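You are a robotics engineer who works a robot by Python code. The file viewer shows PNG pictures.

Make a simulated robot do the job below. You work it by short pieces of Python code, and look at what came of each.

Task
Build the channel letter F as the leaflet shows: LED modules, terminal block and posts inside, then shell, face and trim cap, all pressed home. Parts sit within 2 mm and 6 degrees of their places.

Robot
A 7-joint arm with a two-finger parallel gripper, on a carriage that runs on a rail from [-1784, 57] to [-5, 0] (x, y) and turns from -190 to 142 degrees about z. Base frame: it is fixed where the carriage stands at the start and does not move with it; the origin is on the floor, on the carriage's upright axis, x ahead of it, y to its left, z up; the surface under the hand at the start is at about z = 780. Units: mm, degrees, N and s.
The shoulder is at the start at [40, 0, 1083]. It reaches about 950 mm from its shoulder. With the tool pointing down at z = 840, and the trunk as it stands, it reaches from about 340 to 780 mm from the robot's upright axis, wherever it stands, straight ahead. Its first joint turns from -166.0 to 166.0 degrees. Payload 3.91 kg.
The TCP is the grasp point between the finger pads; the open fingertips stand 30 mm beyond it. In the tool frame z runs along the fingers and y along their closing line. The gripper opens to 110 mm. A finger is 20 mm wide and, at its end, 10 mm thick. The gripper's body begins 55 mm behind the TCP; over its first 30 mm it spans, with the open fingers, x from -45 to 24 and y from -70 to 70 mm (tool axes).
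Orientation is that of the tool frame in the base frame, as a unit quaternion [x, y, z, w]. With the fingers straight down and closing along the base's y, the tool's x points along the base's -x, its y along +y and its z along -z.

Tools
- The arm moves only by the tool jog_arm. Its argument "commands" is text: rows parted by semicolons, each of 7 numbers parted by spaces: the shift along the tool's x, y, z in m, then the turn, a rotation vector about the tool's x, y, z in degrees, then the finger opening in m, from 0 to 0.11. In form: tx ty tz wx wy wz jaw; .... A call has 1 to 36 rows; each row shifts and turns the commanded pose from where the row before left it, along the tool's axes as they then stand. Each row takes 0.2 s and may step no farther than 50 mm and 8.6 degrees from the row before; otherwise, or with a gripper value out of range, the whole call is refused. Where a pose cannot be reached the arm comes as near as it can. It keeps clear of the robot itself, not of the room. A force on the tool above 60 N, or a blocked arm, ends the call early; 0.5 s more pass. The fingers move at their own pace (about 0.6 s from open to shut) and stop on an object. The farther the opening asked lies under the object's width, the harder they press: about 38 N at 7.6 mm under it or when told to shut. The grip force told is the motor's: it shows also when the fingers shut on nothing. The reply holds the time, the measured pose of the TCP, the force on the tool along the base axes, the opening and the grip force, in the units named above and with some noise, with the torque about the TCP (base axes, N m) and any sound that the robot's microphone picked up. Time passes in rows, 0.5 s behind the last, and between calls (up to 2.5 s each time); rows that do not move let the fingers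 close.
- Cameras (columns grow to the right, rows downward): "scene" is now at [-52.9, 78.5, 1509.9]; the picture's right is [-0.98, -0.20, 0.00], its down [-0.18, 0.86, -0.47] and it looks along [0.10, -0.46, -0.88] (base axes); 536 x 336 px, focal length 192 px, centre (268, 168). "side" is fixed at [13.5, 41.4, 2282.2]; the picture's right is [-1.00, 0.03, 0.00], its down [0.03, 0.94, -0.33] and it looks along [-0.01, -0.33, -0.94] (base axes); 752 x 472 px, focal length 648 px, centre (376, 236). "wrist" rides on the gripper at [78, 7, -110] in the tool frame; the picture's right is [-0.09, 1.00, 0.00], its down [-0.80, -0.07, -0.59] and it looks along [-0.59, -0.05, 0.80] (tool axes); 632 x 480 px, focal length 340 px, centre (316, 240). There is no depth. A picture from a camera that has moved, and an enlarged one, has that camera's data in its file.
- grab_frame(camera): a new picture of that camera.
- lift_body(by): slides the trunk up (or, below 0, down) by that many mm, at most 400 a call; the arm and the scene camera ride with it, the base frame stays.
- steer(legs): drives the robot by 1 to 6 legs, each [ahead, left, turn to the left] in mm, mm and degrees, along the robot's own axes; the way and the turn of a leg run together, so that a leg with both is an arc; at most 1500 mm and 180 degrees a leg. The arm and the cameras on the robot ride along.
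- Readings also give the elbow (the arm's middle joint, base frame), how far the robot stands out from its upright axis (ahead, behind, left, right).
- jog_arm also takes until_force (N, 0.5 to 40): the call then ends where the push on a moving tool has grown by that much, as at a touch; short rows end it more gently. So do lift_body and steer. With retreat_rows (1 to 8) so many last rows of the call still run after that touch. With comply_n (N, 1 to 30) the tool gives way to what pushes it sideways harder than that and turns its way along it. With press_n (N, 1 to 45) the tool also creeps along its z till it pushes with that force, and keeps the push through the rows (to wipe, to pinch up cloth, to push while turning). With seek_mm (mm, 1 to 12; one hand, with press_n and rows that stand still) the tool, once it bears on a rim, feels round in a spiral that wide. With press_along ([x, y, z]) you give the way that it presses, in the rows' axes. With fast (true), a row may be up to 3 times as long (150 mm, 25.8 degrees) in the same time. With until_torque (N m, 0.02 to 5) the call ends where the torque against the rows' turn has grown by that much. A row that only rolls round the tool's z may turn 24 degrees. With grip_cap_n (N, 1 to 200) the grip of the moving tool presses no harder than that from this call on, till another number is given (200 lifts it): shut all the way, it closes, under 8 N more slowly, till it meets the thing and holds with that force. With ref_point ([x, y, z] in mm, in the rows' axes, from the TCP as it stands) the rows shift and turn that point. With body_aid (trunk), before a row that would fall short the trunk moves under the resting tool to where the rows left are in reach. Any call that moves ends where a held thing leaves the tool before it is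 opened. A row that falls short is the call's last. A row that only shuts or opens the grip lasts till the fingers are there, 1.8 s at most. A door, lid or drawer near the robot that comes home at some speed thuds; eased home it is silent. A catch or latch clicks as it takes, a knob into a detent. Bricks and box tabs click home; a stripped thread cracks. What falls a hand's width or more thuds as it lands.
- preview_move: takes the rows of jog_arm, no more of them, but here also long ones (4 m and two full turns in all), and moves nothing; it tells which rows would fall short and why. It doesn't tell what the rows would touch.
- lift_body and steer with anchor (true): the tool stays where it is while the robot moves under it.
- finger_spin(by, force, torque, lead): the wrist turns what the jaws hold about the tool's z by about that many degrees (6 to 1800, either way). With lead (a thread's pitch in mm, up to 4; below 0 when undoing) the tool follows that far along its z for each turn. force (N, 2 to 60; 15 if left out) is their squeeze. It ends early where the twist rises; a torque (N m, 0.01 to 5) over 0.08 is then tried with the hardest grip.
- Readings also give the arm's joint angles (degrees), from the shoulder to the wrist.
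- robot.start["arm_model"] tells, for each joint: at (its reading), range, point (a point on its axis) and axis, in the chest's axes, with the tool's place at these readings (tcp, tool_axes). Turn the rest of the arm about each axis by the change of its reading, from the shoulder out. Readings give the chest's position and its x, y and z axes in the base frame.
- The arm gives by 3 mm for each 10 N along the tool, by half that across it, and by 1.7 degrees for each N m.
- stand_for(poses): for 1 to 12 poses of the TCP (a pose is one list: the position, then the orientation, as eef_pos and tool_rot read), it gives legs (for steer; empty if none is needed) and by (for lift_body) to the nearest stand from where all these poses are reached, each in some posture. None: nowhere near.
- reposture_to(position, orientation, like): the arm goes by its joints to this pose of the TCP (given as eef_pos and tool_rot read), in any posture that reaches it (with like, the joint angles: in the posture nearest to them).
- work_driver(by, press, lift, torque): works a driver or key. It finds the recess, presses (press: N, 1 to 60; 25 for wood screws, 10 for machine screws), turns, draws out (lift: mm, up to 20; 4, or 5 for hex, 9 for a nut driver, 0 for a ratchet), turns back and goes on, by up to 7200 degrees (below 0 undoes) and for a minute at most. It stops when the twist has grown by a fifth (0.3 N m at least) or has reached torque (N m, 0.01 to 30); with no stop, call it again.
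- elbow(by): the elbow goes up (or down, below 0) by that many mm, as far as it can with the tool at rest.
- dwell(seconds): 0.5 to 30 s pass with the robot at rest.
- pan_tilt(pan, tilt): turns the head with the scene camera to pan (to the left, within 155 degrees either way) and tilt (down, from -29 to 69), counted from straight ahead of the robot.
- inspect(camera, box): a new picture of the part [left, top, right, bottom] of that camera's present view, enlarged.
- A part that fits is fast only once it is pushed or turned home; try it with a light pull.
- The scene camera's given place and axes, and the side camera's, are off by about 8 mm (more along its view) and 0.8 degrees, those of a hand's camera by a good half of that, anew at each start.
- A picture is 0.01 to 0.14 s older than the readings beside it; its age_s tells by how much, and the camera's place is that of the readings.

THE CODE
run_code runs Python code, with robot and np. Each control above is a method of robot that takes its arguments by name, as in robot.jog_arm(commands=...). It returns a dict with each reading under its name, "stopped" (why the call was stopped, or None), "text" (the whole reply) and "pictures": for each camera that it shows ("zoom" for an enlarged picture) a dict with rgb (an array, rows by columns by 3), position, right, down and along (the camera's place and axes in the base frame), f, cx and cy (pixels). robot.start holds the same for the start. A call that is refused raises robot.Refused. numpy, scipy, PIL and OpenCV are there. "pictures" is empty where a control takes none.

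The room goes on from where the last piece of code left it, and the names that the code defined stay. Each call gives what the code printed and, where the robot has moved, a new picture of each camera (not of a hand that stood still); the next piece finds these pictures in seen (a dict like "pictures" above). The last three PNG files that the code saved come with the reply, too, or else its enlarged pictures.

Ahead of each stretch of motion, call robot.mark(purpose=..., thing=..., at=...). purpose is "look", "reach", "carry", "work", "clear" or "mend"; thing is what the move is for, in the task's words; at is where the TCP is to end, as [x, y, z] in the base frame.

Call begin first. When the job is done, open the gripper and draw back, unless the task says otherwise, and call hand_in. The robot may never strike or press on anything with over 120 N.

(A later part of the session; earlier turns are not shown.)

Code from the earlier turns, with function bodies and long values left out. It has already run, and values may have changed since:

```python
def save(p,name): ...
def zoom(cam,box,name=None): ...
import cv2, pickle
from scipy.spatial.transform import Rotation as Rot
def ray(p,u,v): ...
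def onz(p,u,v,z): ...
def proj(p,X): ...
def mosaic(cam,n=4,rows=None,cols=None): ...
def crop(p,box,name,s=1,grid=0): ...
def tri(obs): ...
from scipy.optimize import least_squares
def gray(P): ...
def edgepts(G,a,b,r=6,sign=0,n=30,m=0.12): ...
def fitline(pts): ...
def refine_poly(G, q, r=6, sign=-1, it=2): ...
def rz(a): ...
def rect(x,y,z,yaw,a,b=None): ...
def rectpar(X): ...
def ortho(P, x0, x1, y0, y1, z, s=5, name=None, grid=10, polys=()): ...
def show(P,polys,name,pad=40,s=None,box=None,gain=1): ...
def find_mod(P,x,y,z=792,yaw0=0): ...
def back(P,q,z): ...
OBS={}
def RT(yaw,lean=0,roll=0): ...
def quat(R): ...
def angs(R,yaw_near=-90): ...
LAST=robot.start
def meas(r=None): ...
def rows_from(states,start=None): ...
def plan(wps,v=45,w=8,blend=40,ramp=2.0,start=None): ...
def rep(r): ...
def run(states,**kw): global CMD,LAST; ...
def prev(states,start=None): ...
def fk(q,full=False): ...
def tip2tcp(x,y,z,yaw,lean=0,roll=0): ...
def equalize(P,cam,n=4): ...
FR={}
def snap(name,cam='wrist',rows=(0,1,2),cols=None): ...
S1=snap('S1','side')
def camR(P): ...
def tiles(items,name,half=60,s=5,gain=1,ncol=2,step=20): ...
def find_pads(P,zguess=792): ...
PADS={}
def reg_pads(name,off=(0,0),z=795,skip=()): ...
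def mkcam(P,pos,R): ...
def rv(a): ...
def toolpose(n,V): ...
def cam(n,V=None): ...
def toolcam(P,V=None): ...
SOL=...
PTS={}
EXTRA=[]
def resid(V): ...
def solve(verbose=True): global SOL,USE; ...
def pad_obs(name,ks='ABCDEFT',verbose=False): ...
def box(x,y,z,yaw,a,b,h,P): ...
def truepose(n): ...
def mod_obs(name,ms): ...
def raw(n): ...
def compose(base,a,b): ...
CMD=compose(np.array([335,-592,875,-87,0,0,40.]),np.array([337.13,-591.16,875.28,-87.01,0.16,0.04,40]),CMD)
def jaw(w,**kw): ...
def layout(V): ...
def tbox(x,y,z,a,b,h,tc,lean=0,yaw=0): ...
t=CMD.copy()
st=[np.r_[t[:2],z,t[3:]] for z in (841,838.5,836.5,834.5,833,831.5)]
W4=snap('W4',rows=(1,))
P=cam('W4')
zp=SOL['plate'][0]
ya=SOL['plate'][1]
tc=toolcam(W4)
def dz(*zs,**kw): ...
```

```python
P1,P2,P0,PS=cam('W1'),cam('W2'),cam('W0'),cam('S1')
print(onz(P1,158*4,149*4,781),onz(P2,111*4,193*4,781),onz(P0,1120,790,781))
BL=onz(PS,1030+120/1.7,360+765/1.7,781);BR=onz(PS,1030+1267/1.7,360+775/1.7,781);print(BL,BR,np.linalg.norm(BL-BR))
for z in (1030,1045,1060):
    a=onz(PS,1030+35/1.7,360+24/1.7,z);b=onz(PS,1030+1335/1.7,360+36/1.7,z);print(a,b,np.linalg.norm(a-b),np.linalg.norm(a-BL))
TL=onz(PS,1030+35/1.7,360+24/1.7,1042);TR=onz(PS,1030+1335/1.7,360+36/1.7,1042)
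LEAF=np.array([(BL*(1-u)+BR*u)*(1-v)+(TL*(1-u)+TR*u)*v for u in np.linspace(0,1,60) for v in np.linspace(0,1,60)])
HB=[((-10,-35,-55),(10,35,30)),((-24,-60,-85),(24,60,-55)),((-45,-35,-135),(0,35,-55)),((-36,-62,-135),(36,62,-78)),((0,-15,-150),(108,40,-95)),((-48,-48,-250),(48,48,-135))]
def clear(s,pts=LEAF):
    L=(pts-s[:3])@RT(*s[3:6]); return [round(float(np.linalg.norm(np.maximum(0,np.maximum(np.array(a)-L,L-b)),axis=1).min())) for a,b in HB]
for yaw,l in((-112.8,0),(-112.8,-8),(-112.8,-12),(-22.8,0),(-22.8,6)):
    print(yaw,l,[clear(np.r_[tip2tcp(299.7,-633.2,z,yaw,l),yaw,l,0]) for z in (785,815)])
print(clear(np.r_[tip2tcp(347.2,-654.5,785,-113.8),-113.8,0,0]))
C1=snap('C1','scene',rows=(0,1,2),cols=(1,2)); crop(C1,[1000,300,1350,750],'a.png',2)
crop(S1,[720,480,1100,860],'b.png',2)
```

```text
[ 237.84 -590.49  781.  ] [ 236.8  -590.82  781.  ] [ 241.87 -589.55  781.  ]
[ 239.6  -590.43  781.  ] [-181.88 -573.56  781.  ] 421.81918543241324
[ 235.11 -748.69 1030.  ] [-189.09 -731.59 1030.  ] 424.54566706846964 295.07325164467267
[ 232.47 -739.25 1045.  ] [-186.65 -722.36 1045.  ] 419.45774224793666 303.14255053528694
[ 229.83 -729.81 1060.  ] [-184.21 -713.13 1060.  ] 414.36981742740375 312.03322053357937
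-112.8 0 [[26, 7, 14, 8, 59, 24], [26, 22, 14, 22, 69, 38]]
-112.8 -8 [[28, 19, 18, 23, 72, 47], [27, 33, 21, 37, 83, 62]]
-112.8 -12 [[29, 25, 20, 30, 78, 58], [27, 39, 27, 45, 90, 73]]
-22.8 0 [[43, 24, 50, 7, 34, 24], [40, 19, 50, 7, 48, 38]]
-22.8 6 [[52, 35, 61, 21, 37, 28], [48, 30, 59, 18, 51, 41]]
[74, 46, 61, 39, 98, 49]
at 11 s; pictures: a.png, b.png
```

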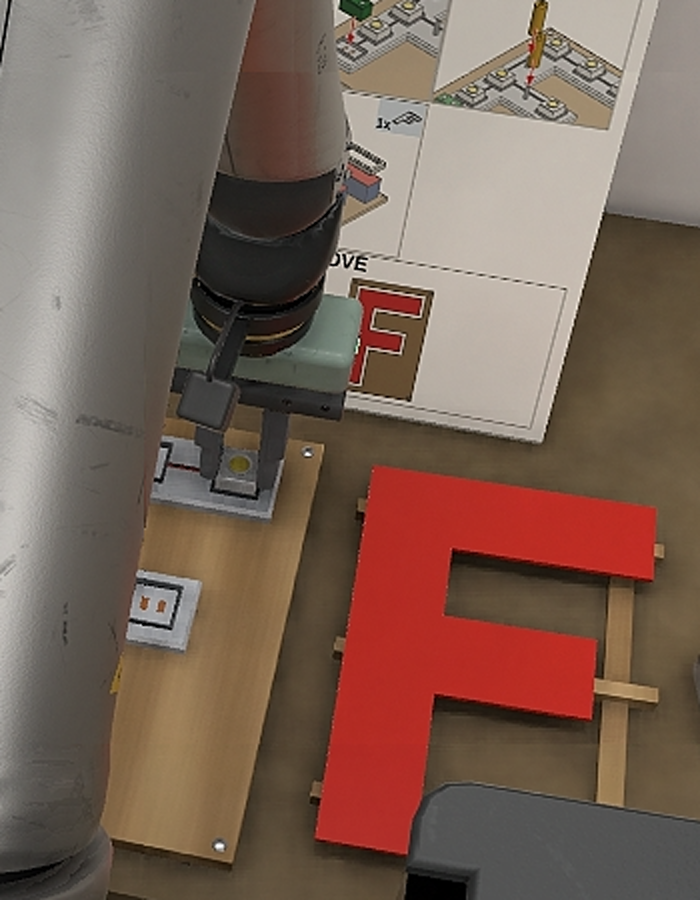

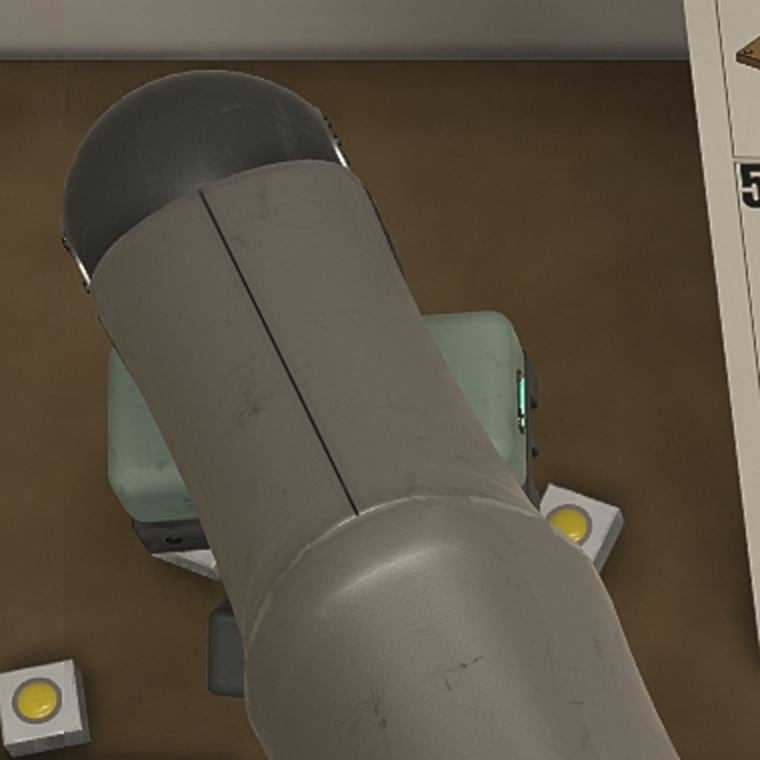

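```python
def release(thing,w=34,up=25):
    robot.mark(purpose='clear',thing=thing,at=[CMD[0],CMD[1],CMD[2]+up])
    s=CMD.copy(); s[6]=w
    return run([s,s+[0,0,up*0.4,0,0,0,0],s+[0,0,up,0,0,0,0]])
def reach_mod(name,lean,ztip,via,w=34):
    m=SOL[name]; yaw=m[2]-90; g=tip2tcp(m[0],m[1],ztip,yaw,lean)
    st=plan([[CMD[0]+12,CMD[1],890,*CMD[3:6],w],[*via,(yaw+CMD[3])/2,lean,0,w],[g[0],g[1],885,yaw,lean,0,w],[*g,yaw,lean,0,w]],blend=[20,60,35],ramp=2.5)
    c=min(min(clear(s)) for s in st); print('leaflet clearance',c,'rows',len(st)); assert c>12
    robot.mark(purpose='reach',thing='LED module',at=list(g)); return run(st)
release('LED module')
r=reach_mod('M1',-8,786.2,[250,-545,900])
```

```text
t 12.1 stop None | meas [  -2.4  -496.3   862.1   -91.62    0.24   -0.08   33.9 ] | err [-0.58  0.6   0.6   0.18  0.24 -0.08] | F [-0.2, 0.4, -0.2] T [0.01, -0.01, 0.02] grip 0.1
    joint angles: [93.5, 40.0, -1.9, 107.3, 2.5, 32.9, -5.3] / joints allow a turn about the tool's z of: [220.0, -210.0]
leaflet clearance 18 rows 12
t 15.0 stop None | meas [ 300.8  -630.2   815.7  -112.65   -8.11    0.03   33.9 ] | err [-0.61 -0.9  -0.21  0.14 -0.11  0.03] | F [1.0, 0.9, 0.0] T [0.02, 0.05, -0.02] grip 0.0
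    joint angles: [59.5, 64.6, -11.8, 64.9, 6.2, 45.9, 44.4] / joints allow a turn about the tool's z of: [150.0, -250.0]
at 15 s; pictures: scene, wrist, side
```

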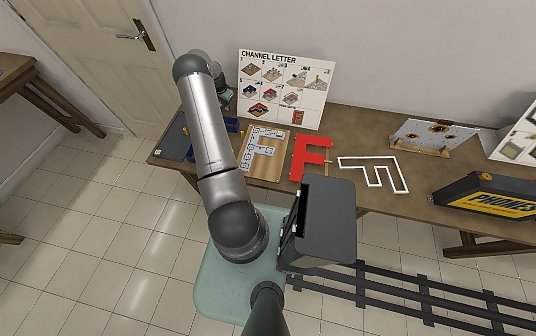

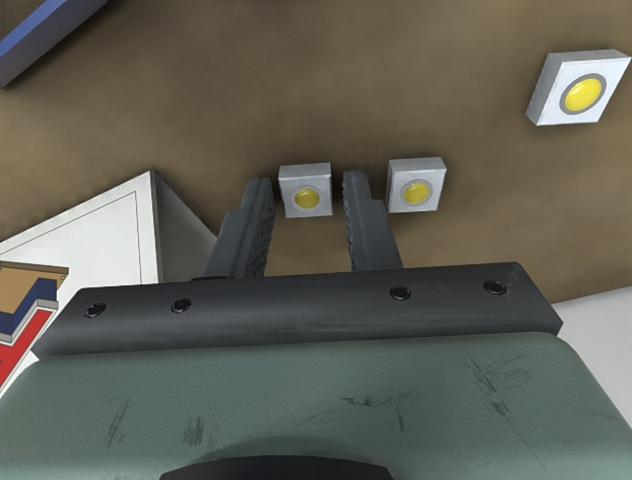

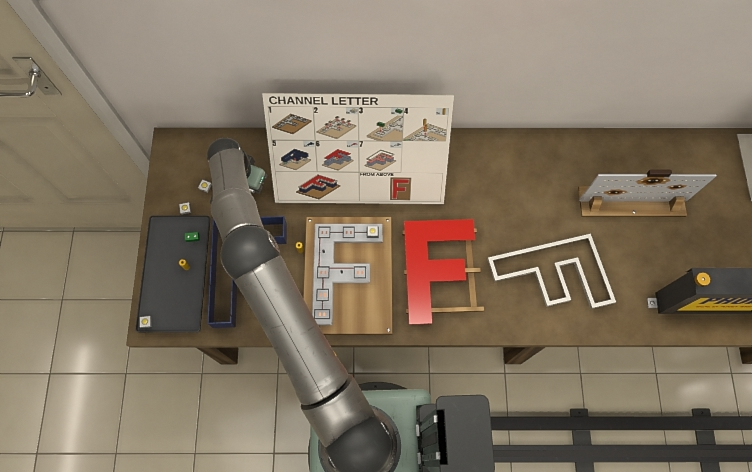

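```python
def mod_obs(name,ms):
    SOL.setdefault('f'+name,np.zeros(6)); P=cam(name); qs=[]
    for m in ms:
        z=SOL['zm'][0]+(SOL['zm'][2] if m=='M6' else 0)
        try: q=find_mod(P,*SOL[m][:2],z,SOL[m][2])
        except Exception as e: print(m,'fail',e); continue
        pr=rectpar(back(P,q,z)); ok=abs(pr[3]-pr[4])<0.7 and abs(pr[5]-24.1)<0.35 and abs(pr[6]-24.1)<0.35
        if ok: OBS[(name,m)]=q
        qs.append(q); print(name,m,pr,SOL[m],ok)
    return qs
def inhand(fr,m):
    p,R=toolpose(fr,SOL); z=SOL['zm'][0]+(SOL['zm'][2] if m=='M6' else 0)
    h=R.T@(np.r_[SOL[m][:2],z-11]-p); lean=angs(R)[1]
    low=min((p+R@[sx*10,0,30])[2] for sx in(-1,1))-(z-11)
    print('bottom centre in tool',h,'lean',lean,'free below tips',low); h[1]=0; return h,lean,low
def carry_mod(k,h,lean,via,thing='LED module',hover=8):
    s=SOL['s'+k]; ya=SOL['plate'][1]-90; g=np.r_[s,ZP]-RT(ya,lean)@h
    st=plan([[CMD[0],CMD[1]+3,895,*CMD[3:6],0],[*via,(ya+CMD[3])/2,lean,0,0],[g[0],g[1],890,ya,lean,0,0],[g[0],g[1],g[2]+hover,ya,lean,0,0]],blend=[30,60,25],ramp=2.5)
    c=min(min(clear(s)) for s in st); print('leaflet clearance',c,'rows',len(st),'goal',g); assert c>12
    robot.mark(purpose='carry',thing=thing,at=list(g)); run(st); return g
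ZP=799.6
W5=snap('W5',rows=(0,1)); qs=mod_obs('W5',['M1','M2','M4']); solve(['m','fW5','M2','M4','zm'])
h,lean,low=inhand('W5','M1')
assert 4.3<low<7 and abs(h[0])<3
r=jaw(0); assert 19<r['opening']<26
G=carry_mod('B',h,lean,[250,-545,905])
```

```text
W5 M1 [ 298.96 -632.54  790.58  -22.97  -21.4    22.99   24.19] [ 299.79 -633.15  -22.78] False
W5 M2 [ 346.71 -653.87  790.58  -23.73  -23.69   24.13   24.16] [ 347.25 -654.43  -23.81] True
W5 M4 [ 415.69 -637.86  790.58  -23.96  -23.8    24.06   24.14] [ 416.25 -638.56  -24.  ] True
rms 0.3804723451980518
m [ 0.71  3.79 -9.26  0.21  0.36 -0.33] +- [0.37 0.19 0.52 0.05 0.08 0.05]
zm [790.69  24.08   1.88] +- [0.59 0.04 1.98]
M2 [ 347.03 -654.14  -23.77] +- [0.27 0.41 0.11]
M4 [ 415.99 -638.25  -23.98] +- [0.33 0.43 0.1 ]
fW5 [ 0.32 -0.38 -0.06  0.03 -0.04 -0.03] +- [0.27 0.27 0.26 0.07 0.07 0.06]
big fing [-0.27  0.29 -0.61  0.86 -0.23 -0.66 -0.37 -2.69  1.25  0.36 -0.02  1.23  0.23 -0.13]
bottom centre in tool [ 1.39 -0.44 36.47] lean -8.21606632907482 free below tips 5.176475846866197
t 15.5 stop None | meas [ 300.9  -630.3   815.5  -112.65   -8.11    0.03   22.7 ] | err [-0.51 -1.   -0.41  0.14 -0.11  0.03] | F [1.0, 0.2, 0.1] T [0.02, -0.03, 0.01] grip 38.0
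    mean force: [0.26, 0.01, 0.03] / joint angles: [59.5, 64.6, -11.8, 64.9, 6.2, 45.9, 44.4] / joints allow a turn about the tool's z of: [150.0, -250.0]
leaflet clearance 18 rows 11 goal [  57.05 -494.63  835.9 ]
t 18.2 stop None | meas [  56.3  -492.6   844.1   -91.8    -8.19   -0.21   22.7 ] | err [-0.75  2.03  0.2  -0.04  0.03 -0.21] | F [0.7, -0.2, -0.4] T [0.01, 0.0, 0.01] grip 37.8
    joint angles: [86.8, 39.4, -1.4, 114.2, 1.7, 18.2, 2.5] / joints allow a turn about the tool's z of: [220.0, -230.0]
at 18 s; pictures: scene, wrist, side, 156_zoom.png, 157_zoom.png, 158_zoom.png
```

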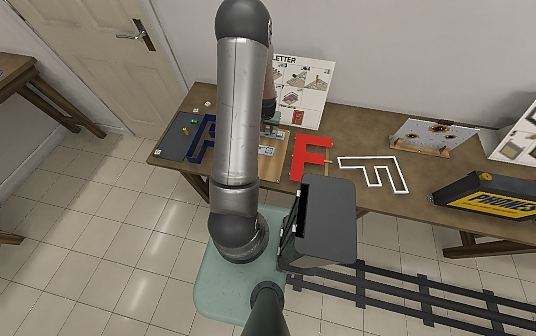

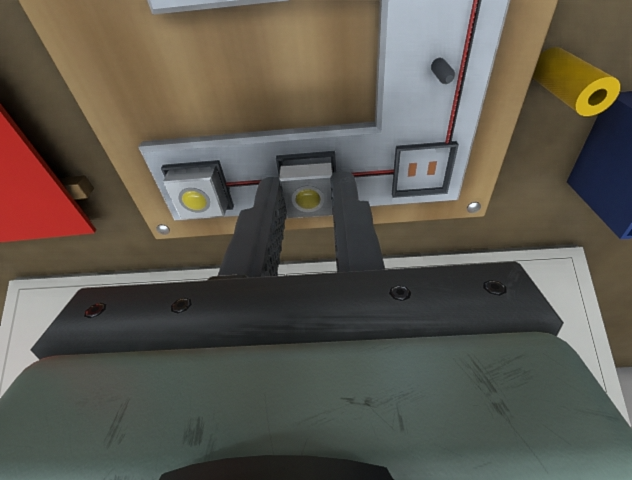

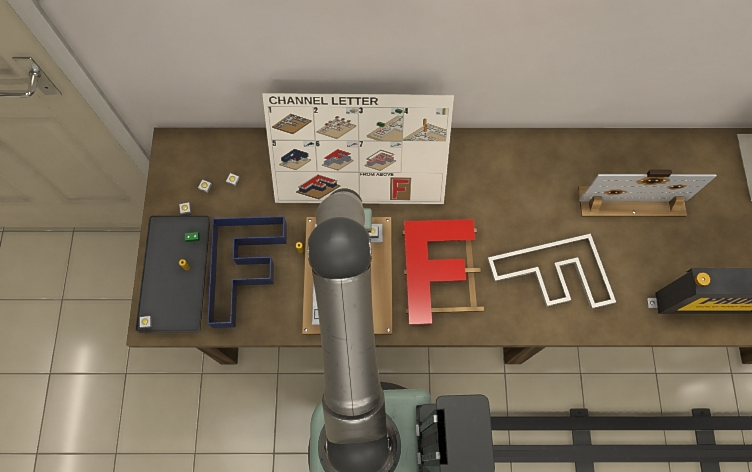

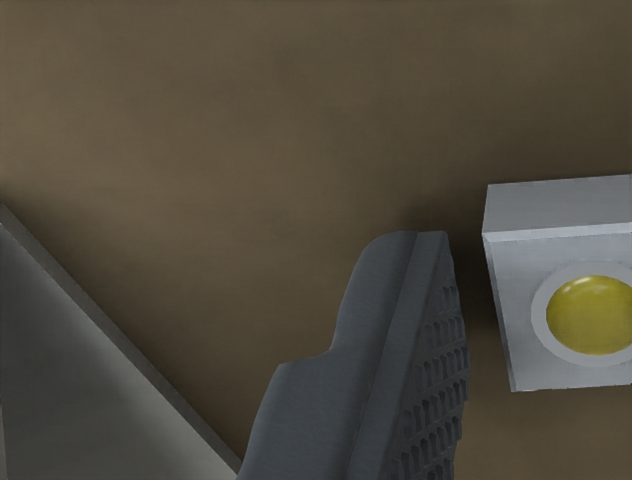

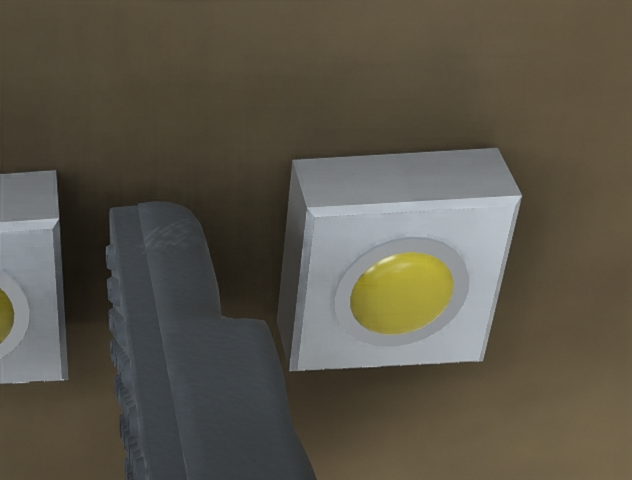

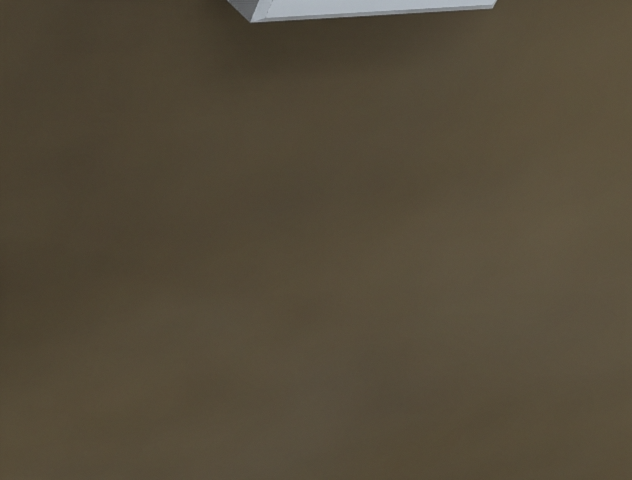

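```python
EDG={}
def plate_pt(V,k,l): return np.r_[V['s'+k],V['plate'][0]]+np.array(l)@rz(V['plate'][1]).T
def edge_res(V):
    out=[];cs={}
    for (n,key),(fn,pts) in EDG.items():
        if n not in cs: cs[n]=cam(n,V)
        a,b=proj(cs[n],fn(V)); t=(b-a)/np.linalg.norm(b-a); out.append(((pts-a)@[t[1],-t[0]])/0.4)
    return np.concatenate(out+[np.array([(V['rim'][0]-14.5)/0.5,(V['rim'][1]-4)/0.5,V['rim'][2]/0.3])])
SOL['rim']=np.array([14.5,4,0.]); EXTRA[:]=[layout,edge_res]
def add_edge(name,key,fn,inside,sign,P,G,rmm=1.3):
    X=fn(SOL); a,b=proj(P,X); H,Wd=G.shape
    if min(*a,*b)<15 or max(a[0],b[0])>Wd-15 or max(a[1],b[1])>H-15 or not P['rgb'][int(a[1]),int(a[0])].any() or not P['rgb'][int(b[1]),int(b[0])].any(): return None
    t=(b-a)/np.linalg.norm(b-a); nn=np.array([t[1],-t[0]]); sg=sign*(1 if (proj(P,inside)-a)@nn<0 else -1)
    ppm=P['f']/((X.mean(0)-P['position'])@P['along'])
    pts=edgepts(G,a,b,rmm*ppm,sg,n=20,m=0)
    if len(pts)<16: return None
    l=fitline(pts); e=np.abs(pts@l[:2]+l[2])
    if np.percentile(e,75)>0.6: return None
    ends=np.array([p-l[:2]*(p@l[:2]+l[2]) for p in (a,b)]); EDG[(name,key)]=(fn,ends); return (ends-a)@nn/ppm
def sock_obs(name,full,front):
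    P=cam(name); G=gray(FR[name]); msg=[]
    for k in full+front:
        c=plate_pt(SOL,k,[0,0,0]); L=(P['position']-c)@rz(SOL['plate'][1])
        for ax,sg in((1,1),(0,1),(0,-1),(1,-1)):
            if k in front and (ax,sg)==(1,-1): continue
            rng=(-11,11) if (k in full or ax==1) else (10.5,13.8)
            top=L[ax]*sg<14.5
            def fn(V,k=k,ax=ax,sg=sg,rng=rng,top=top):
                l=np.zeros((2,3)); l[:,ax]=sg*V['rim'][0]; l[:,1-ax]=rng; l[:,2]=V['rim'][1] if top else V['rim'][2]; return plate_pt(V,k,l)
            e=add_edge(name,(k,ax,sg),fn,c,1,P,G)
            if e is not None: msg.append('%s%d%+d %.2f'%(k,ax,sg,e.mean()))
    print(name,'edges',' | '.join(msg))
sock_obs('W3','AB','C'); sock_obs('W4','AB','C'); sock_obs('W0','ABDF','')
W6=snap('W6',rows=(0,1)); pad_obs('W6','A'); sock_obs('W6','A','BC'); solve(['m','plate','rim','fW6','sB'])
print(raw('W6'),truepose('W6'),G)
def check_hover(fr,k,h,lean,size=(24,24,11)):
    p,R=toolpose(fr,SOL); P=cam(fr); e=p+R@h-np.r_[SOL['s'+k],SOL['plate'][0]]; print('part - socket',e,'pose - cmd',(truepose(fr)-CMD)[:6])
    Rl=Rot.from_euler('Y',-lean,degrees=True).as_matrix(); t=h-Rl@[0,0,size[2]]
    show(P,[proj(P,rect(*SOL['s'+k],SOL['plate'][0]+4,SOL['plate'][1],size[1]+5,size[0]+5))]+tbox(*t,*size,toolcam(FR[fr]),lean),'a.png',pad=40,s=1.6); return e
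e=check_hover('W6','B',h,lean)
```

```text
W3 edges A1+1 0.07 | A0+1 0.26 | A0-1 0.16 | A1-1 0.09 | B1+1 0.07 | B0+1 0.08 | B0-1 0.17 | B1-1 0.09 | C1+1 0.06 | C0-1 0.08
W4 edges A1+1 0.07 | A0+1 0.29 | A0-1 0.18 | A1-1 0.10 | B1+1 0.06 | B0+1 0.11 | B0-1 0.17 | B1-1 0.11 | C1+1 0.04 | C0+1 -0.12 | C0-1 0.01
W0 edges A1+1 0.02 | A0+1 0.07 | A0-1 0.17 | A1-1 -0.19 | B1+1 0.05 | B0+1 -0.09 | B0-1 0.21 | B1-1 -0.17 | D1+1 -0.10 | D0+1 0.04 | D0-1 0.15 | D1-1 -0.13 | F1+1 -0.14 | F0+1 0.03 | F0-1 0.14 | F1-1 -0.09
W6 pads A0[-0.86  0.5 ] A1[-0.85  0.5 ]
W6 edges A1+1 0.51 | A0+1 0.94 | A0-1 1.05 | A1-1 0.52 | B1+1 0.51 | B0+1 0.80 | B0-1 0.97 | C1+1 0.49 | C0+1 0.86 | C0-1 0.87
rms 0.4448107502551663
m [ 0.77  3.82 -9.29  0.21  0.35 -0.32] +- [0.33 0.17 0.5  0.04 0.06 0.04]
plate [799.61  -1.76   5.  ] +- [0.55 0.05 0.01]
sB [  56.77 -498.41] +- [0.22 0.3 ]
rim [14.64  3.52  0.03] +- [0.02 0.04 0.05]
fW6 [ 0.7  -0.53 -0.21 -0.02 -0.05  0.01] +- [0.22 0.23 0.23 0.07 0.05 0.04]
big fing [-0.29  0.33 -0.59  0.9  -0.26 -0.68 -0.4  -2.69  1.2   0.38 -0.04  1.26  0.2  -0.12]
[  56.22 -492.35  844.26  -91.8    -8.19   -0.12] [  56.95 -493.01  843.96  -91.79   -8.2    -0.18    0.  ] [  57.05 -494.63  835.9 ]
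part - socket [0.18 1.58 8.06] pose - cmd [-0.1   1.62  0.07 -0.04  0.01 -0.18]
at 18 s; pictures: a.png
```

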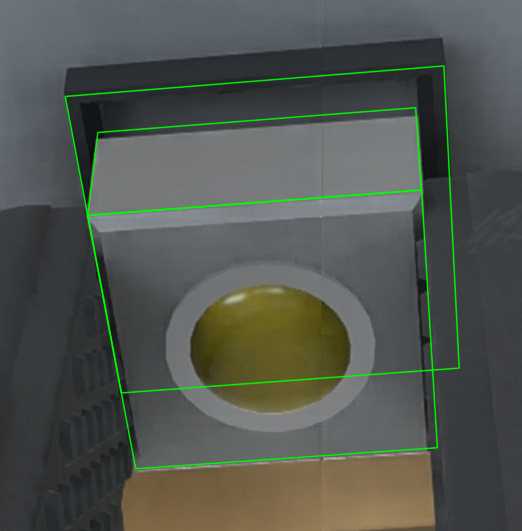

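```python
def seat(e,thing,gain=0.85,over=4.5,pull=1.8,guard=22):
    t=CMD.copy(); t[:2]-=gain*e[:2]; zs=CMD[2]-e[2]
    robot.mark(purpose='work',thing=thing,at=[t[0],t[1],zs])
    d=e[2]; zz=[zs+d-(d-5.2)*0.6,zs+5.2,zs+3.2,zs+1,zs-1.8,zs-over]
    z0=LAST['eef_pos'][2]
    r=run([np.r_[t[:2],z,t[3:]] for z in zz],until_force=guard); print('sank',z0-r['eef_pos'][2],'of',d)
    if r['stopped'] or 'snap' not in r['text']: return False
    z1=r['eef_pos'][2]; r=dz(over*0.7,over+pull)
    return r['contact_force'][2]<-1.5 and abs(r['eef_pos'][2]-z1)<0.7
ok=seat(e,'LED module'); print(ok)
```

```text
t 19.6 stop None | meas [  56.7  -495.4   836.4   -91.79   -8.11    0.04   22.7 ] | err [-0.2   0.57  5.06 -0.03  0.1   0.04] | F [-0.9, 4.7, 13.6] T [0.11, 0.12, -0.02] grip 38.2
    joint angles: [86.5, 40.8, -1.7, 113.6, 1.7, 17.6, 2.6] / joints allow a turn about the tool's z of: [230.0, -230.0] / heard: snap
sank 7.7000000000000455 of 8.058574114061685
t 20.2 stop None | meas [  56.8  -495.5   836.4   -91.86   -8.03    0.11   22.7 ] | err [-0.1   0.47 -1.24 -0.1   0.19  0.11] | F [-3.9, 4.2, -2.9] T [0.0, 0.14, 0.0] grip 38.2
    joint angles: [86.3, 40.6, -1.8, 113.6, 1.7, 17.8, 2.7] / joints allow a turn about the tool's z of: [220.0, -230.0]
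True
at 20 s; pictures: scene, wrist, side
```

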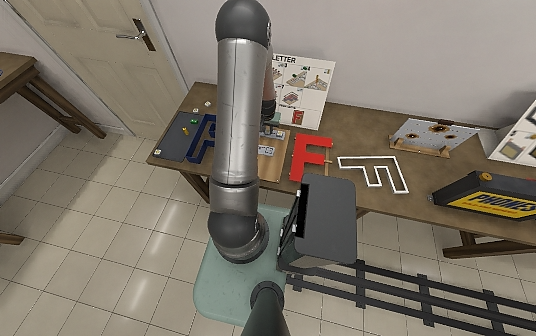

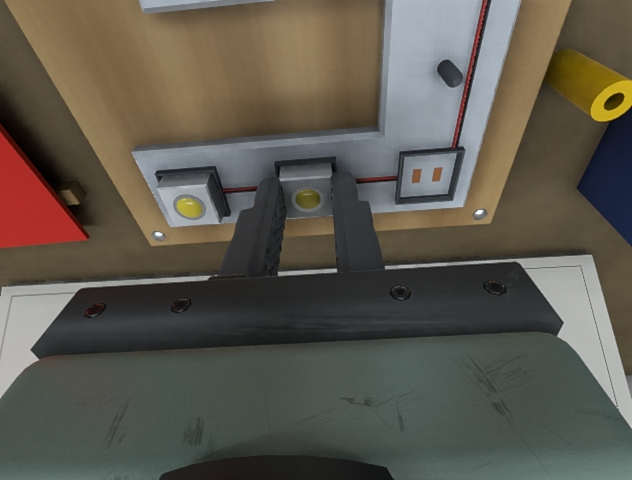

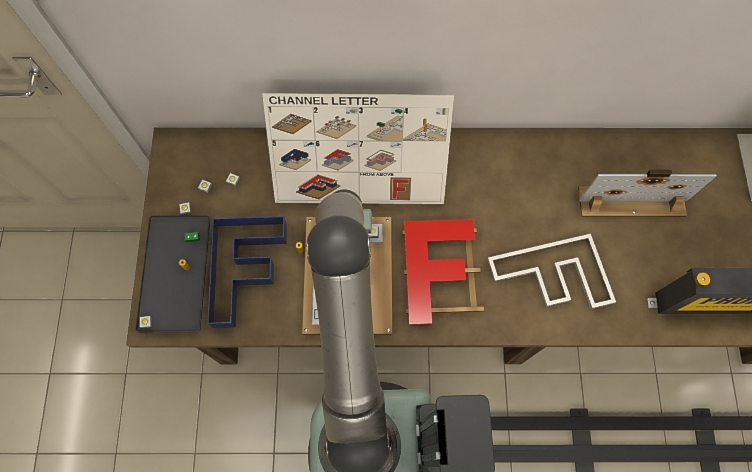

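```python
release('LED module')
r=reach_mod('M2',-8,786.2,[260,-550,900]); assert not r['stopped']
W7=snap('W7',rows=(0,1)); qs=mod_obs('W7',['M2','M4','M5']); solve(['m','fW7','M2','M4','zm'])
h,lean,low=inhand('W7','M2')
show(W7,qs[:1],'a.png',pad=100,s=1)
assert 4.3<low<7 and abs(h[0])<3
r=jaw(0); assert 19<r['opening']<26
G=carry_mod('A',h,lean,[260,-550,905])
```

```text
t 21.9 stop None | meas [  57.1  -495.2   862.5   -91.86   -8.03    0.11   33.6 ] | err [ 0.2   0.77 -0.14 -0.1   0.19  0.11] | F [-1.1, 0.2, -0.7] T [-0.05, -0.01, -0.02] grip 0.1
    joint angles: [85.8, 37.4, -2.3, 113.7, 1.7, 20.9, 2.8] / joints allow a turn about the tool's z of: [220.0, -230.0]
leaflet clearance 43 rows 12
t 24.7 stop None | meas [ 349.7  -650.5   815.2  -113.52   -7.76    0.29   33.6 ] | err [ 1.01 -0.24 -0.71  0.25  0.24  0.29] | F [0.1, -0.6, -0.1] T [0.0, 0.03, 0.0] grip 0.1
    joint angles: [57.3, 72.5, -14.1, 48.1, 8.6, 55.6, 47.9] / joints allow a turn about the tool's z of: [140.0, -240.0]
W7 M2 [ 347.29 -653.11  790.69  -23.61  -22.32   23.76   25.88] [ 347.01 -654.08  -23.77] False
W7 M4 [ 415.5  -638.04  790.69  -23.94  -23.93   24.02   24.02] [ 415.98 -638.19  -23.99] True
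M5 fail attempt to get argmax of an empty sequence
rms 0.44046828506866065
m [ 0.77  3.83 -9.34  0.21  0.36 -0.32] +- [0.32 0.17 0.5  0.04 0.06 0.04]
zm [790.72  24.08   1.89] +- [0.53 0.04 1.98]
M2 [ 346.91 -654.04  -23.77] +- [0.24 0.36 0.11]
M4 [ 415.86 -638.15  -23.97] +- [0.29 0.38 0.08]
fW7 [ 0.3   0.03  0.24 -0.   -0.02 -0.02] +- [0.25 0.24 0.26 0.08 0.08 0.07]
big fing [-0.27  0.36 -0.57  0.91 -0.27 -0.71 -0.38 -2.72  1.19  0.39 -0.04  1.26  0.2  -0.13]
bottom centre in tool [ 1.24 -1.45 35.7 ] lean -7.819492241044442 free below tips 4.447124935382135
t 25.2 stop None | meas [ 349.7  -650.2   815.1  -113.48   -8.11   -0.03   22.8 ] | err [ 1.01  0.06 -0.81  0.29 -0.11 -0.03] | F [-0.1, -0.1, 0.3] T [0.0, 0.03, 0.0] grip 38.5
    mean force: [0.13, -0.12, -0.14] / joint angles: [57.1, 72.1, -14.2, 49.0, 8.5, 54.6, 48.0] / joints allow a turn about the tool's z of: [140.0, -240.0]
leaflet clearance 46 rows 11 goal [ 115.87 -496.57  835.14]
t 27.8 stop None | meas [ 116.7  -496.8   843.4   -91.89   -7.94   -0.29   22.8 ] | err [ 0.83 -0.23  0.26 -0.12 -0.12 -0.29] | F [-0.3, 0.3, -0.2] T [0.01, -0.03, 0.01] grip 37.9
    joint angles: [77.3, 40.4, -4.1, 112.1, 4.0, 19.8, 7.9] / joints allow a turn about the tool's z of: [220.0, -240.0]
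at 28 s; pictures: scene, wrist, side, a.png
```

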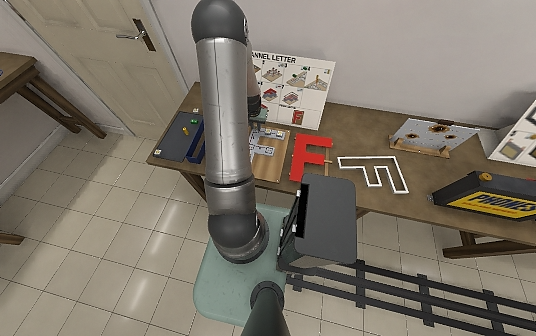

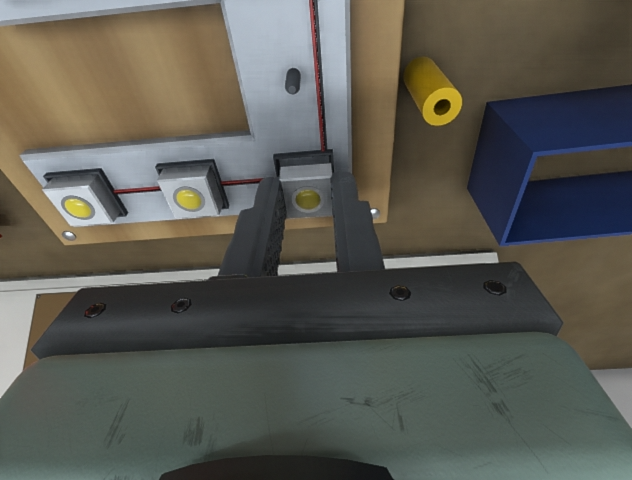

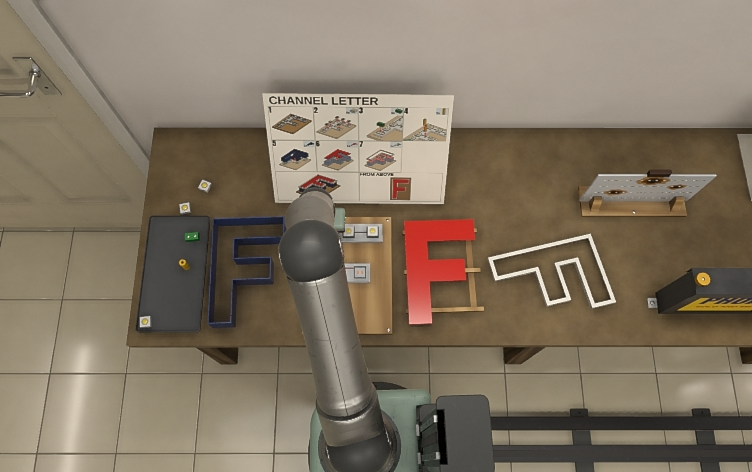

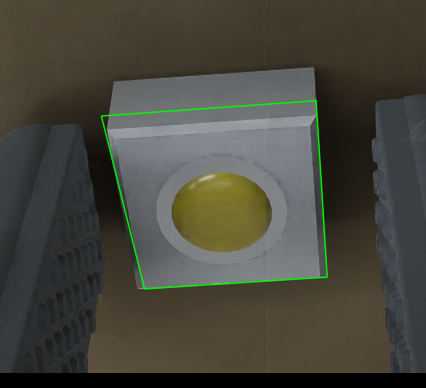

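```python
W8=snap('W8',rows=(0,1)); SOL['fW8']=np.zeros(6); sock_obs('W8','','ABC'); solve(['m','plate','rim','fW8'])
e=check_hover('W8','A',h,lean)
P=cam('W8')
for k in 'BC':
    q=find_mod(P,*SOL['s'+k],810.6,0); print(k,rectpar(back(P,q,SOL['plate'][0]+11)),SOL['s'+k])
assert np.abs(e[:2]).max()<2.5
ok=seat(e,'LED module',gain=0.7); print(ok)
```

```text
W8 edges A1+1 -0.33 | A0+1 0.64 | A0-1 0.74 | B1+1 -0.48 | B0+1 0.84 | B0-1 0.92 | C1+1 -0.61 | C0+1 1.03 | C0-1 1.07
rms 0.43339574876896403
m [ 0.76  3.84 -9.34  0.21  0.36 -0.32] +- [0.32 0.16 0.5  0.04 0.06 0.04]
plate [799.67  -1.76   5.  ] +- [0.53 0.05 0.01]
rim [14.64  3.51  0.05] +- [0.02 0.04 0.04]
fW8 [ 0.58 -0.06 -0.59  0.13 -0.07 -0.12] +- [0.22 0.8  0.33 1.03 0.08 0.06]
big fing [-0.27  0.36 -0.57  0.91 -0.26 -0.71 -0.38 -2.73  1.19  0.39 -0.04  1.26  0.2  -0.13]
part - socket [ 1.12 -0.1   7.89] pose - cmd [ 0.96 -0.06 -0.05 -0.07 -0.05 -0.26]
B [  52.24 -497.81  810.67   -1.6    -1.08   30.43   27.49] [  56.74 -498.39]
C [  -1.65 -497.32  810.67   -1.67   -1.55   24.18   25.04] [  -1.25 -496.6 ]
t 29.2 stop None | meas [ 114.9  -496.6   835.6   -91.79   -7.95    0.04   22.8 ] | err [-0.19 -0.1   4.85 -0.02 -0.13  0.04] | F [0.6, 3.3, 14.2] T [-0.01, 0.17, -0.07] grip 38.0
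    joint angles: [77.2, 41.5, -4.4, 112.0, 4.0, 18.8, 7.9] / joints allow a turn about the tool's z of: [220.0, -240.0] / heard: snap
sank 7.7999999999999545 of 7.889556531915218
t 29.9 stop None | meas [ 114.9  -496.7   835.6   -91.87   -7.95    0.03   22.8 ] | err [-0.19 -0.2  -1.45 -0.1  -0.13  0.03] | F [0.4, -1.2, -3.1] T [-0.08, 0.09, 0.0] grip 38.2
    joint angles: [77.2, 41.3, -4.4, 112.1, 4.0, 18.9, 7.9] / joints allow a turn about the tool's z of: [220.0, -240.0]
True
at 30 s; pictures: scene, wrist, side, a.png
```

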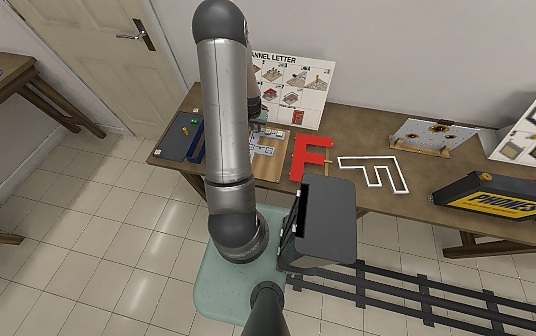

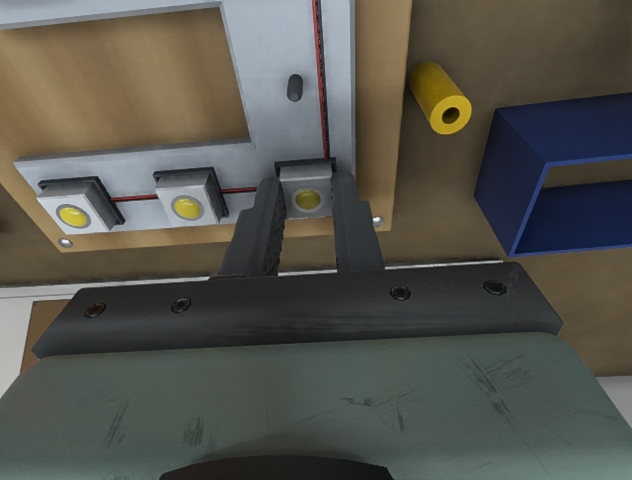

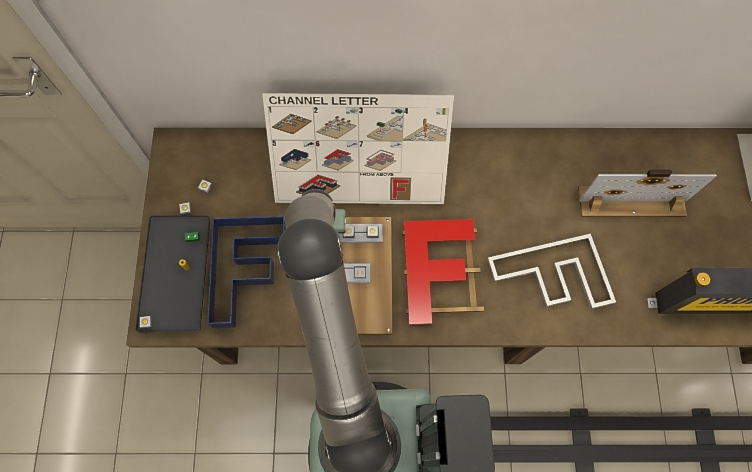

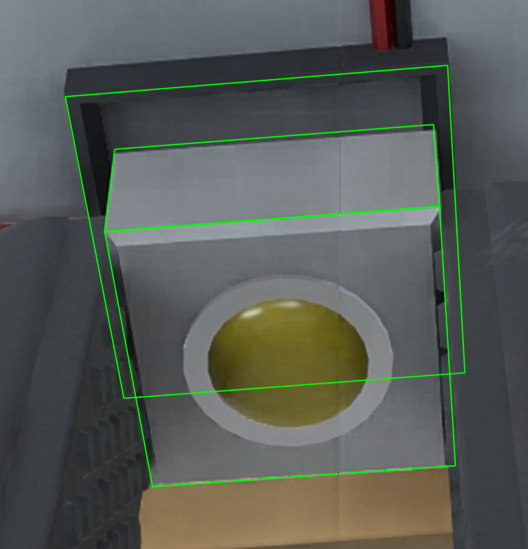

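```python
def solve(verbose=True,free=None):
    global SOL,USE
    USE=sorted({k[0] for k in [*OBS,*PADS,*PTS,*EDG]})
    for n in USE:
        if FR[n]['cam']=='wrist': SOL.setdefault('f'+n,np.zeros(6))
    keys=list(SOL) if free is None else free; ix=np.r_[0,np.cumsum([len(SOL[k]) for k in keys])]
    un=lambda x:{**SOL,**{k:x[ix[i]:ix[i+1]] for i,k in enumerate(keys)}}
    o=least_squares(lambda x:np.concatenate(list(resid(un(x)).values())),np.concatenate([SOL[k] for k in keys]),loss='soft_l1',f_scale=2,x_scale='jac',max_nfev=40)
    SOL=un(o.x); sd=un(np.sqrt(np.diag(np.linalg.pinv(o.jac.T@o.jac))))
    print('rms',np.sqrt(np.mean(o.fun**2)))
    for k in keys:
        if verbose is True or (verbose and k in verbose): print(k,SOL[k],'+-',sd[k])
    for k,e in resid(SOL).items():
        if np.abs(e).max()>3: print('big',k,np.abs(e).max())
release('LED module')
r=reach_mod('M4',-8,786.8,[280,-555,900]); assert not r['stopped']
W9=snap('W9',rows=(0,1)); qs=mod_obs('W9',['M4','M5']); solve(['m','fW9','fW8','M4','zm'])
h,lean,low=inhand('W9','M4')
P=cam('W9'); show(P,box(*SOL['M4'][:2],SOL['zm'][0],SOL['M4'][2],24,24,11,P),'a.png',pad=100,s=1)
assert 4.2<low<7 and abs(h[0])<3.5
r=jaw(0); assert 19<r['opening']<26
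G=carry_mod('E',h,lean,[230,-515,905])
```

```text
t 31.2 stop None | meas [ 115.5  -496.5   861.8   -91.87   -7.95    0.03   33.9 ] | err [ 0.41  0.   -0.25 -0.1  -0.13  0.03] | F [-0.2, -0.9, -1.1] T [0.01, 0.02, -0.01] grip 0.1
    joint angles: [76.8, 38.2, -4.8, 112.5, 3.9, 21.7, 8.0] / joints allow a turn about the tool's z of: [220.0, -240.0]
leaflet clearance 65 rows 12
t 34.1 stop None | meas [ 418.4  -632.    813.9  -113.89   -7.89    0.07   33.9 ] | err [ 0.84  2.34 -2.61  0.09  0.11  0.07] | F [0.4, -0.3, -0.6] T [0.02, -0.01, 0.0] grip 0.0
    joint angles: [52.6, 77.1, -14.6, 38.2, 8.4, 61.2, 54.7] / joints allow a turn about the tool's z of: [130.0, -240.0]
W9 M4 [ 416.48 -636.49  790.71  -24.1   -23.88   23.89   26.08] [ 415.86 -638.16  -23.98] False
W9 M5 [ 460.73 -578.91  790.71   10.69   12.35   23.63   23.87] [ 461.16 -579.11   10.7 ] False
rms 0.4442755743095318
m [ 0.8   3.82 -9.42  0.21  0.36 -0.32] +- [0.32 0.16 0.49 0.04 0.06 0.04]
zm [790.79  24.08   1.9 ] +- [0.52 0.04 1.98]
M4 [ 415.84 -638.07  -23.97] +- [0.28 0.37 0.08]
fW8 [ 0.45  0.02 -0.4  -0.   -0.07 -0.09] +- [0.2  0.2  0.23 0.08 0.06 0.05]
fW9 [2048953.43  622933.71   55903.95 -111314.68 -358990.41  298205.85] +- [0. 0. 0. 0. 0. 0.]
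bottom centre in tool [-1501880.63  1193597.35   953459.5 ] lean -41.873229650883985 free below tips 55924.885815997135
Traceback (most recent call last):
  File "code31", line 21, in <module>
    assert 4.2<low<7 and abs(h[0])<3.5
           ^^^^^^^^^^^^^^^^^^^^^^^^^^^
AssertionError
at 34 s; pictures: scene, wrist, side, a.png
```

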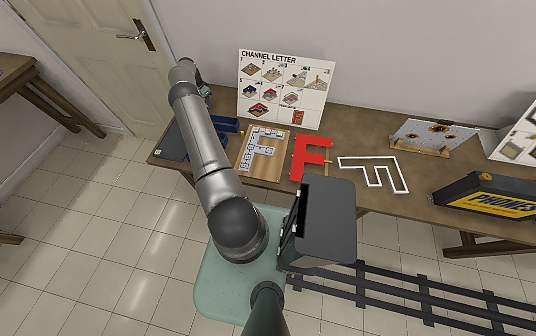

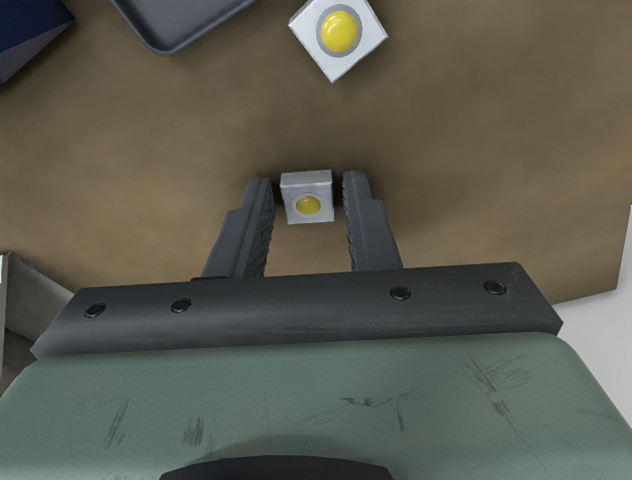

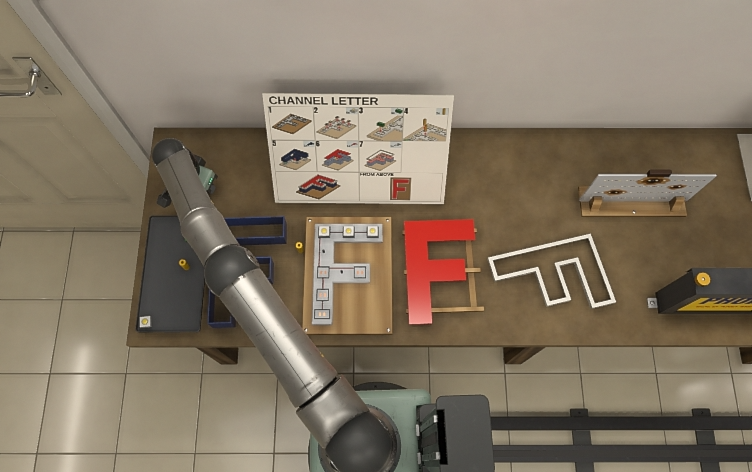

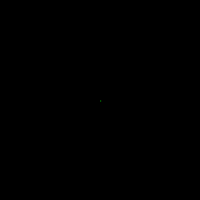

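```python
SOL['fW9']=np.zeros(6)
def mod_edges(name,ms):
    SOL.setdefault('f'+name,np.zeros(6)); P=cam(name); G=cv2.GaussianBlur(P['rgb'][...,2].astype(np.float32),(0,0),0.8); msg=[]
    for m in ms:
        zt=lambda V,m=m: V['zm'][0]+(V['zm'][2] if m=='M6' else 0)
        c=np.r_[SOL[m][:2],zt(SOL)-5]; L=(P['position']-c)@rz(SOL[m][2])
        for ax,sg in((1,1),(0,1),(0,-1),(1,-1)):
            top=L[ax]*sg<12
            def fn(V,m=m,ax=ax,sg=sg,top=top,zt=zt):
                l=np.zeros((2,3)); l[:,ax]=sg*V['zm'][1]/2; l[:,1-ax]=(-9,9); l[:,2]=0 if top else -V['mh'][0]; return l@rz(V[m][2]).T+np.r_[V[m][:2],zt(V)]
            e=add_edge(name,(m,ax,sg),fn,c,-1,P,np.log(G+5),rmm=1.5)
            if e is not None: msg.append('%s %d%+d %.2f'%(m,ax,sg,e.mean()))
    print(name,' | '.join(msg))
SOL['mh']=np.array([10.6]); EXTRA.append(lambda V:(V['mh'][0]-10.7)/0.5)
mod_edges('W1',['M2','M3','M4','M5']);mod_edges('W2',['M3']);mod_edges('W5',['M1','M2']);mod_edges('W7',['M2','M4']);mod_edges('W9',['M4','M5'])
solve(['m','fW9','M4','M5','zm','mh','plate'])
h,lean,low=inhand('W9','M4'); print(truepose('W9')-CMD)
P=cam('W9'); show(P,box(*SOL['M4'][:2],SOL['zm'][0],SOL['M4'][2],24,24,11,P),'a.png',pad=100,s=1.3)
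```

```text
W1 M2 1+1 -0.11 | M2 0+1 -0.08 | M2 0-1 -0.03 | M2 1-1 -0.06 | M3 1+1 -0.11 | M3 0+1 -0.10 | M3 0-1 0.10 | M3 1-1 -0.10 | M4 1+1 -0.08 | M4 0+1 -0.07 | M4 0-1 -0.13 | M4 1-1 -0.08 | M5 1+1 -0.10 | M5 0+1 -0.06 | M5 0-1 -0.12 | M5 1-1 -0.05
W2 M3 1+1 -0.19 | M3 0+1 -0.05 | M3 0-1 0.09 | M3 1-1 -0.12
W5 M1 1+1 -0.13 | M1 0+1 -0.06 | M1 0-1 0.05 | M1 1-1 -0.04 | M2 1+1 -0.15 | M2 0+1 -0.05 | M2 0-1 -0.04 | M2 1-1 -0.07
W7 M2 1+1 -0.11 | M2 0+1 -0.08 | M2 1-1 0.01 | M4 1+1 -0.09 | M4 0+1 -0.03 | M4 0-1 -0.05 | M4 1-1 -0.03
W9 M4 1+1 0.31 | M4 0+1 0.10 | M4 0-1 -0.01 | M4 1-1 0.54 | M5 0-1 0.16 | M5 1-1 0.31
rms 0.4849832482260051
m [ 0.9   3.79 -9.42  0.19  0.33 -0.32] +- [0.31 0.14 0.49 0.03 0.05 0.04]
zm [790.77  24.12   1.84] +- [0.49 0.03 1.98]
plate [799.93  -1.75   5.  ] +- [0.5  0.04 0.01]
M4 [ 415.84 -638.05  -23.96] +- [0.24 0.34 0.07]
M5 [ 461.06 -578.98   10.71] +- [0.28 0.35 0.08]
fW9 [ 0.17  0.04  0.86 -0.04  0.02 -0.05] +- [0.24 0.21 0.23 0.08 0.08 0.05]
mh [10.34] +- [0.04]
bottom centre in tool [-2.05 -0.04 35.71] lean -8.018258779437906 free below tips 3.971383902221646
[ 1.28  2.63 -1.67  0.19 -0.02  0.21  0.  ]
at 34 s; pictures: a.png
```

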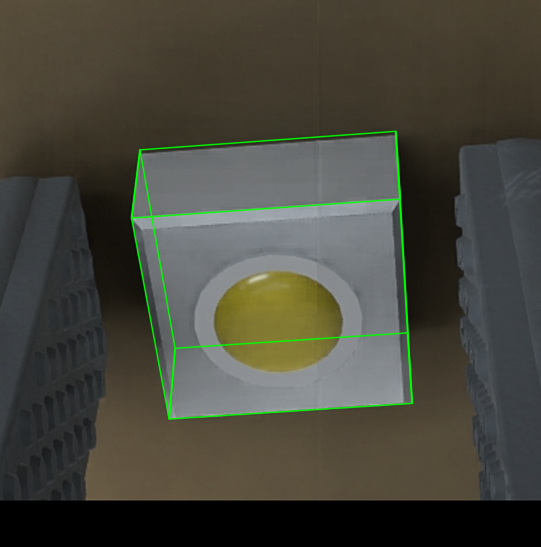

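```python
s=CMD+[-0.4,-1,1.0,0,0,0,0]; s2=s.copy(); s2[6]=0
r=run([s,s,s2]); assert 19<r['opening']<26
W10=snap('W10',rows=(0,1),cols=(1,2)); mod_edges('W10',['M4','M5'])
for k in [k for k in EDG if k[0]=='W10' and k[1][:2]==('M4',0)]: del EDG[k]
solve(['fW10'],free=['fW10'])
h,lean,low=inhand('W10','M4')
P=cam('W10'); show(P,box(*SOL['M4'][:2],SOL['zm'][0],SOL['M4'][2],24,24,11,P),'a.png',pad=100,s=1)
assert 3.9<low<7 and abs(h[0])<3.5
G=carry_mod('E',h,lean,[230,-515,905])
```

```text
t 35.1 stop None | meas [ 418.8  -633.4   819.   -113.79   -7.89    0.08   22.8 ] | err [1.64 1.94 1.49 0.18 0.11 0.08] | F [-1.0, 0.4, 0.2] T [-0.01, -0.01, 0.02] grip 37.9
    mean force: [-0.06, 0.23, 0.23] / joint angles: [52.7, 77.0, -14.6, 38.1, 8.4, 61.4, 54.5] / joints allow a turn about the tool's z of: [120.0, -240.0]
W10 M4 1+1 -1.11 | M4 0+1 1.10 | M4 0-1 -0.24 | M4 1-1 -1.25 | M5 0-1 0.51 | M5 1-1 -0.66
rms 0.5080199136971425
fW10 [ 0.17  0.24 -1.53  0.03 -0.02 -0.  ] +- [0.06 0.08 0.15 0.08 0.08 0.06]
big fW10 3.837145072393089
bottom centre in tool [-0.3   0.22 37.81] lean -8.028137115253973 free below tips 6.300576926686517
leaflet clearance 76 rows 15 goal [  31.86 -390.9   837.  ]
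t 38.5 stop None | meas [  29.9  -392.4   844.1   -91.81   -8.11   -0.29   22.8 ] | err [-1.96 -1.5  -0.9  -0.06 -0.08 -0.29] | F [-0.2, 1.3, 0.7] T [0.0, 0.01, 0.02] grip 38.0
    joint angles: [90.8, 31.8, -0.5, 133.0, 3.1, 7.1, -2.4] / joints allow a turn about the tool's z of: [240.0, -240.0]
at 38 s; pictures: scene, wrist, side, a.png
```

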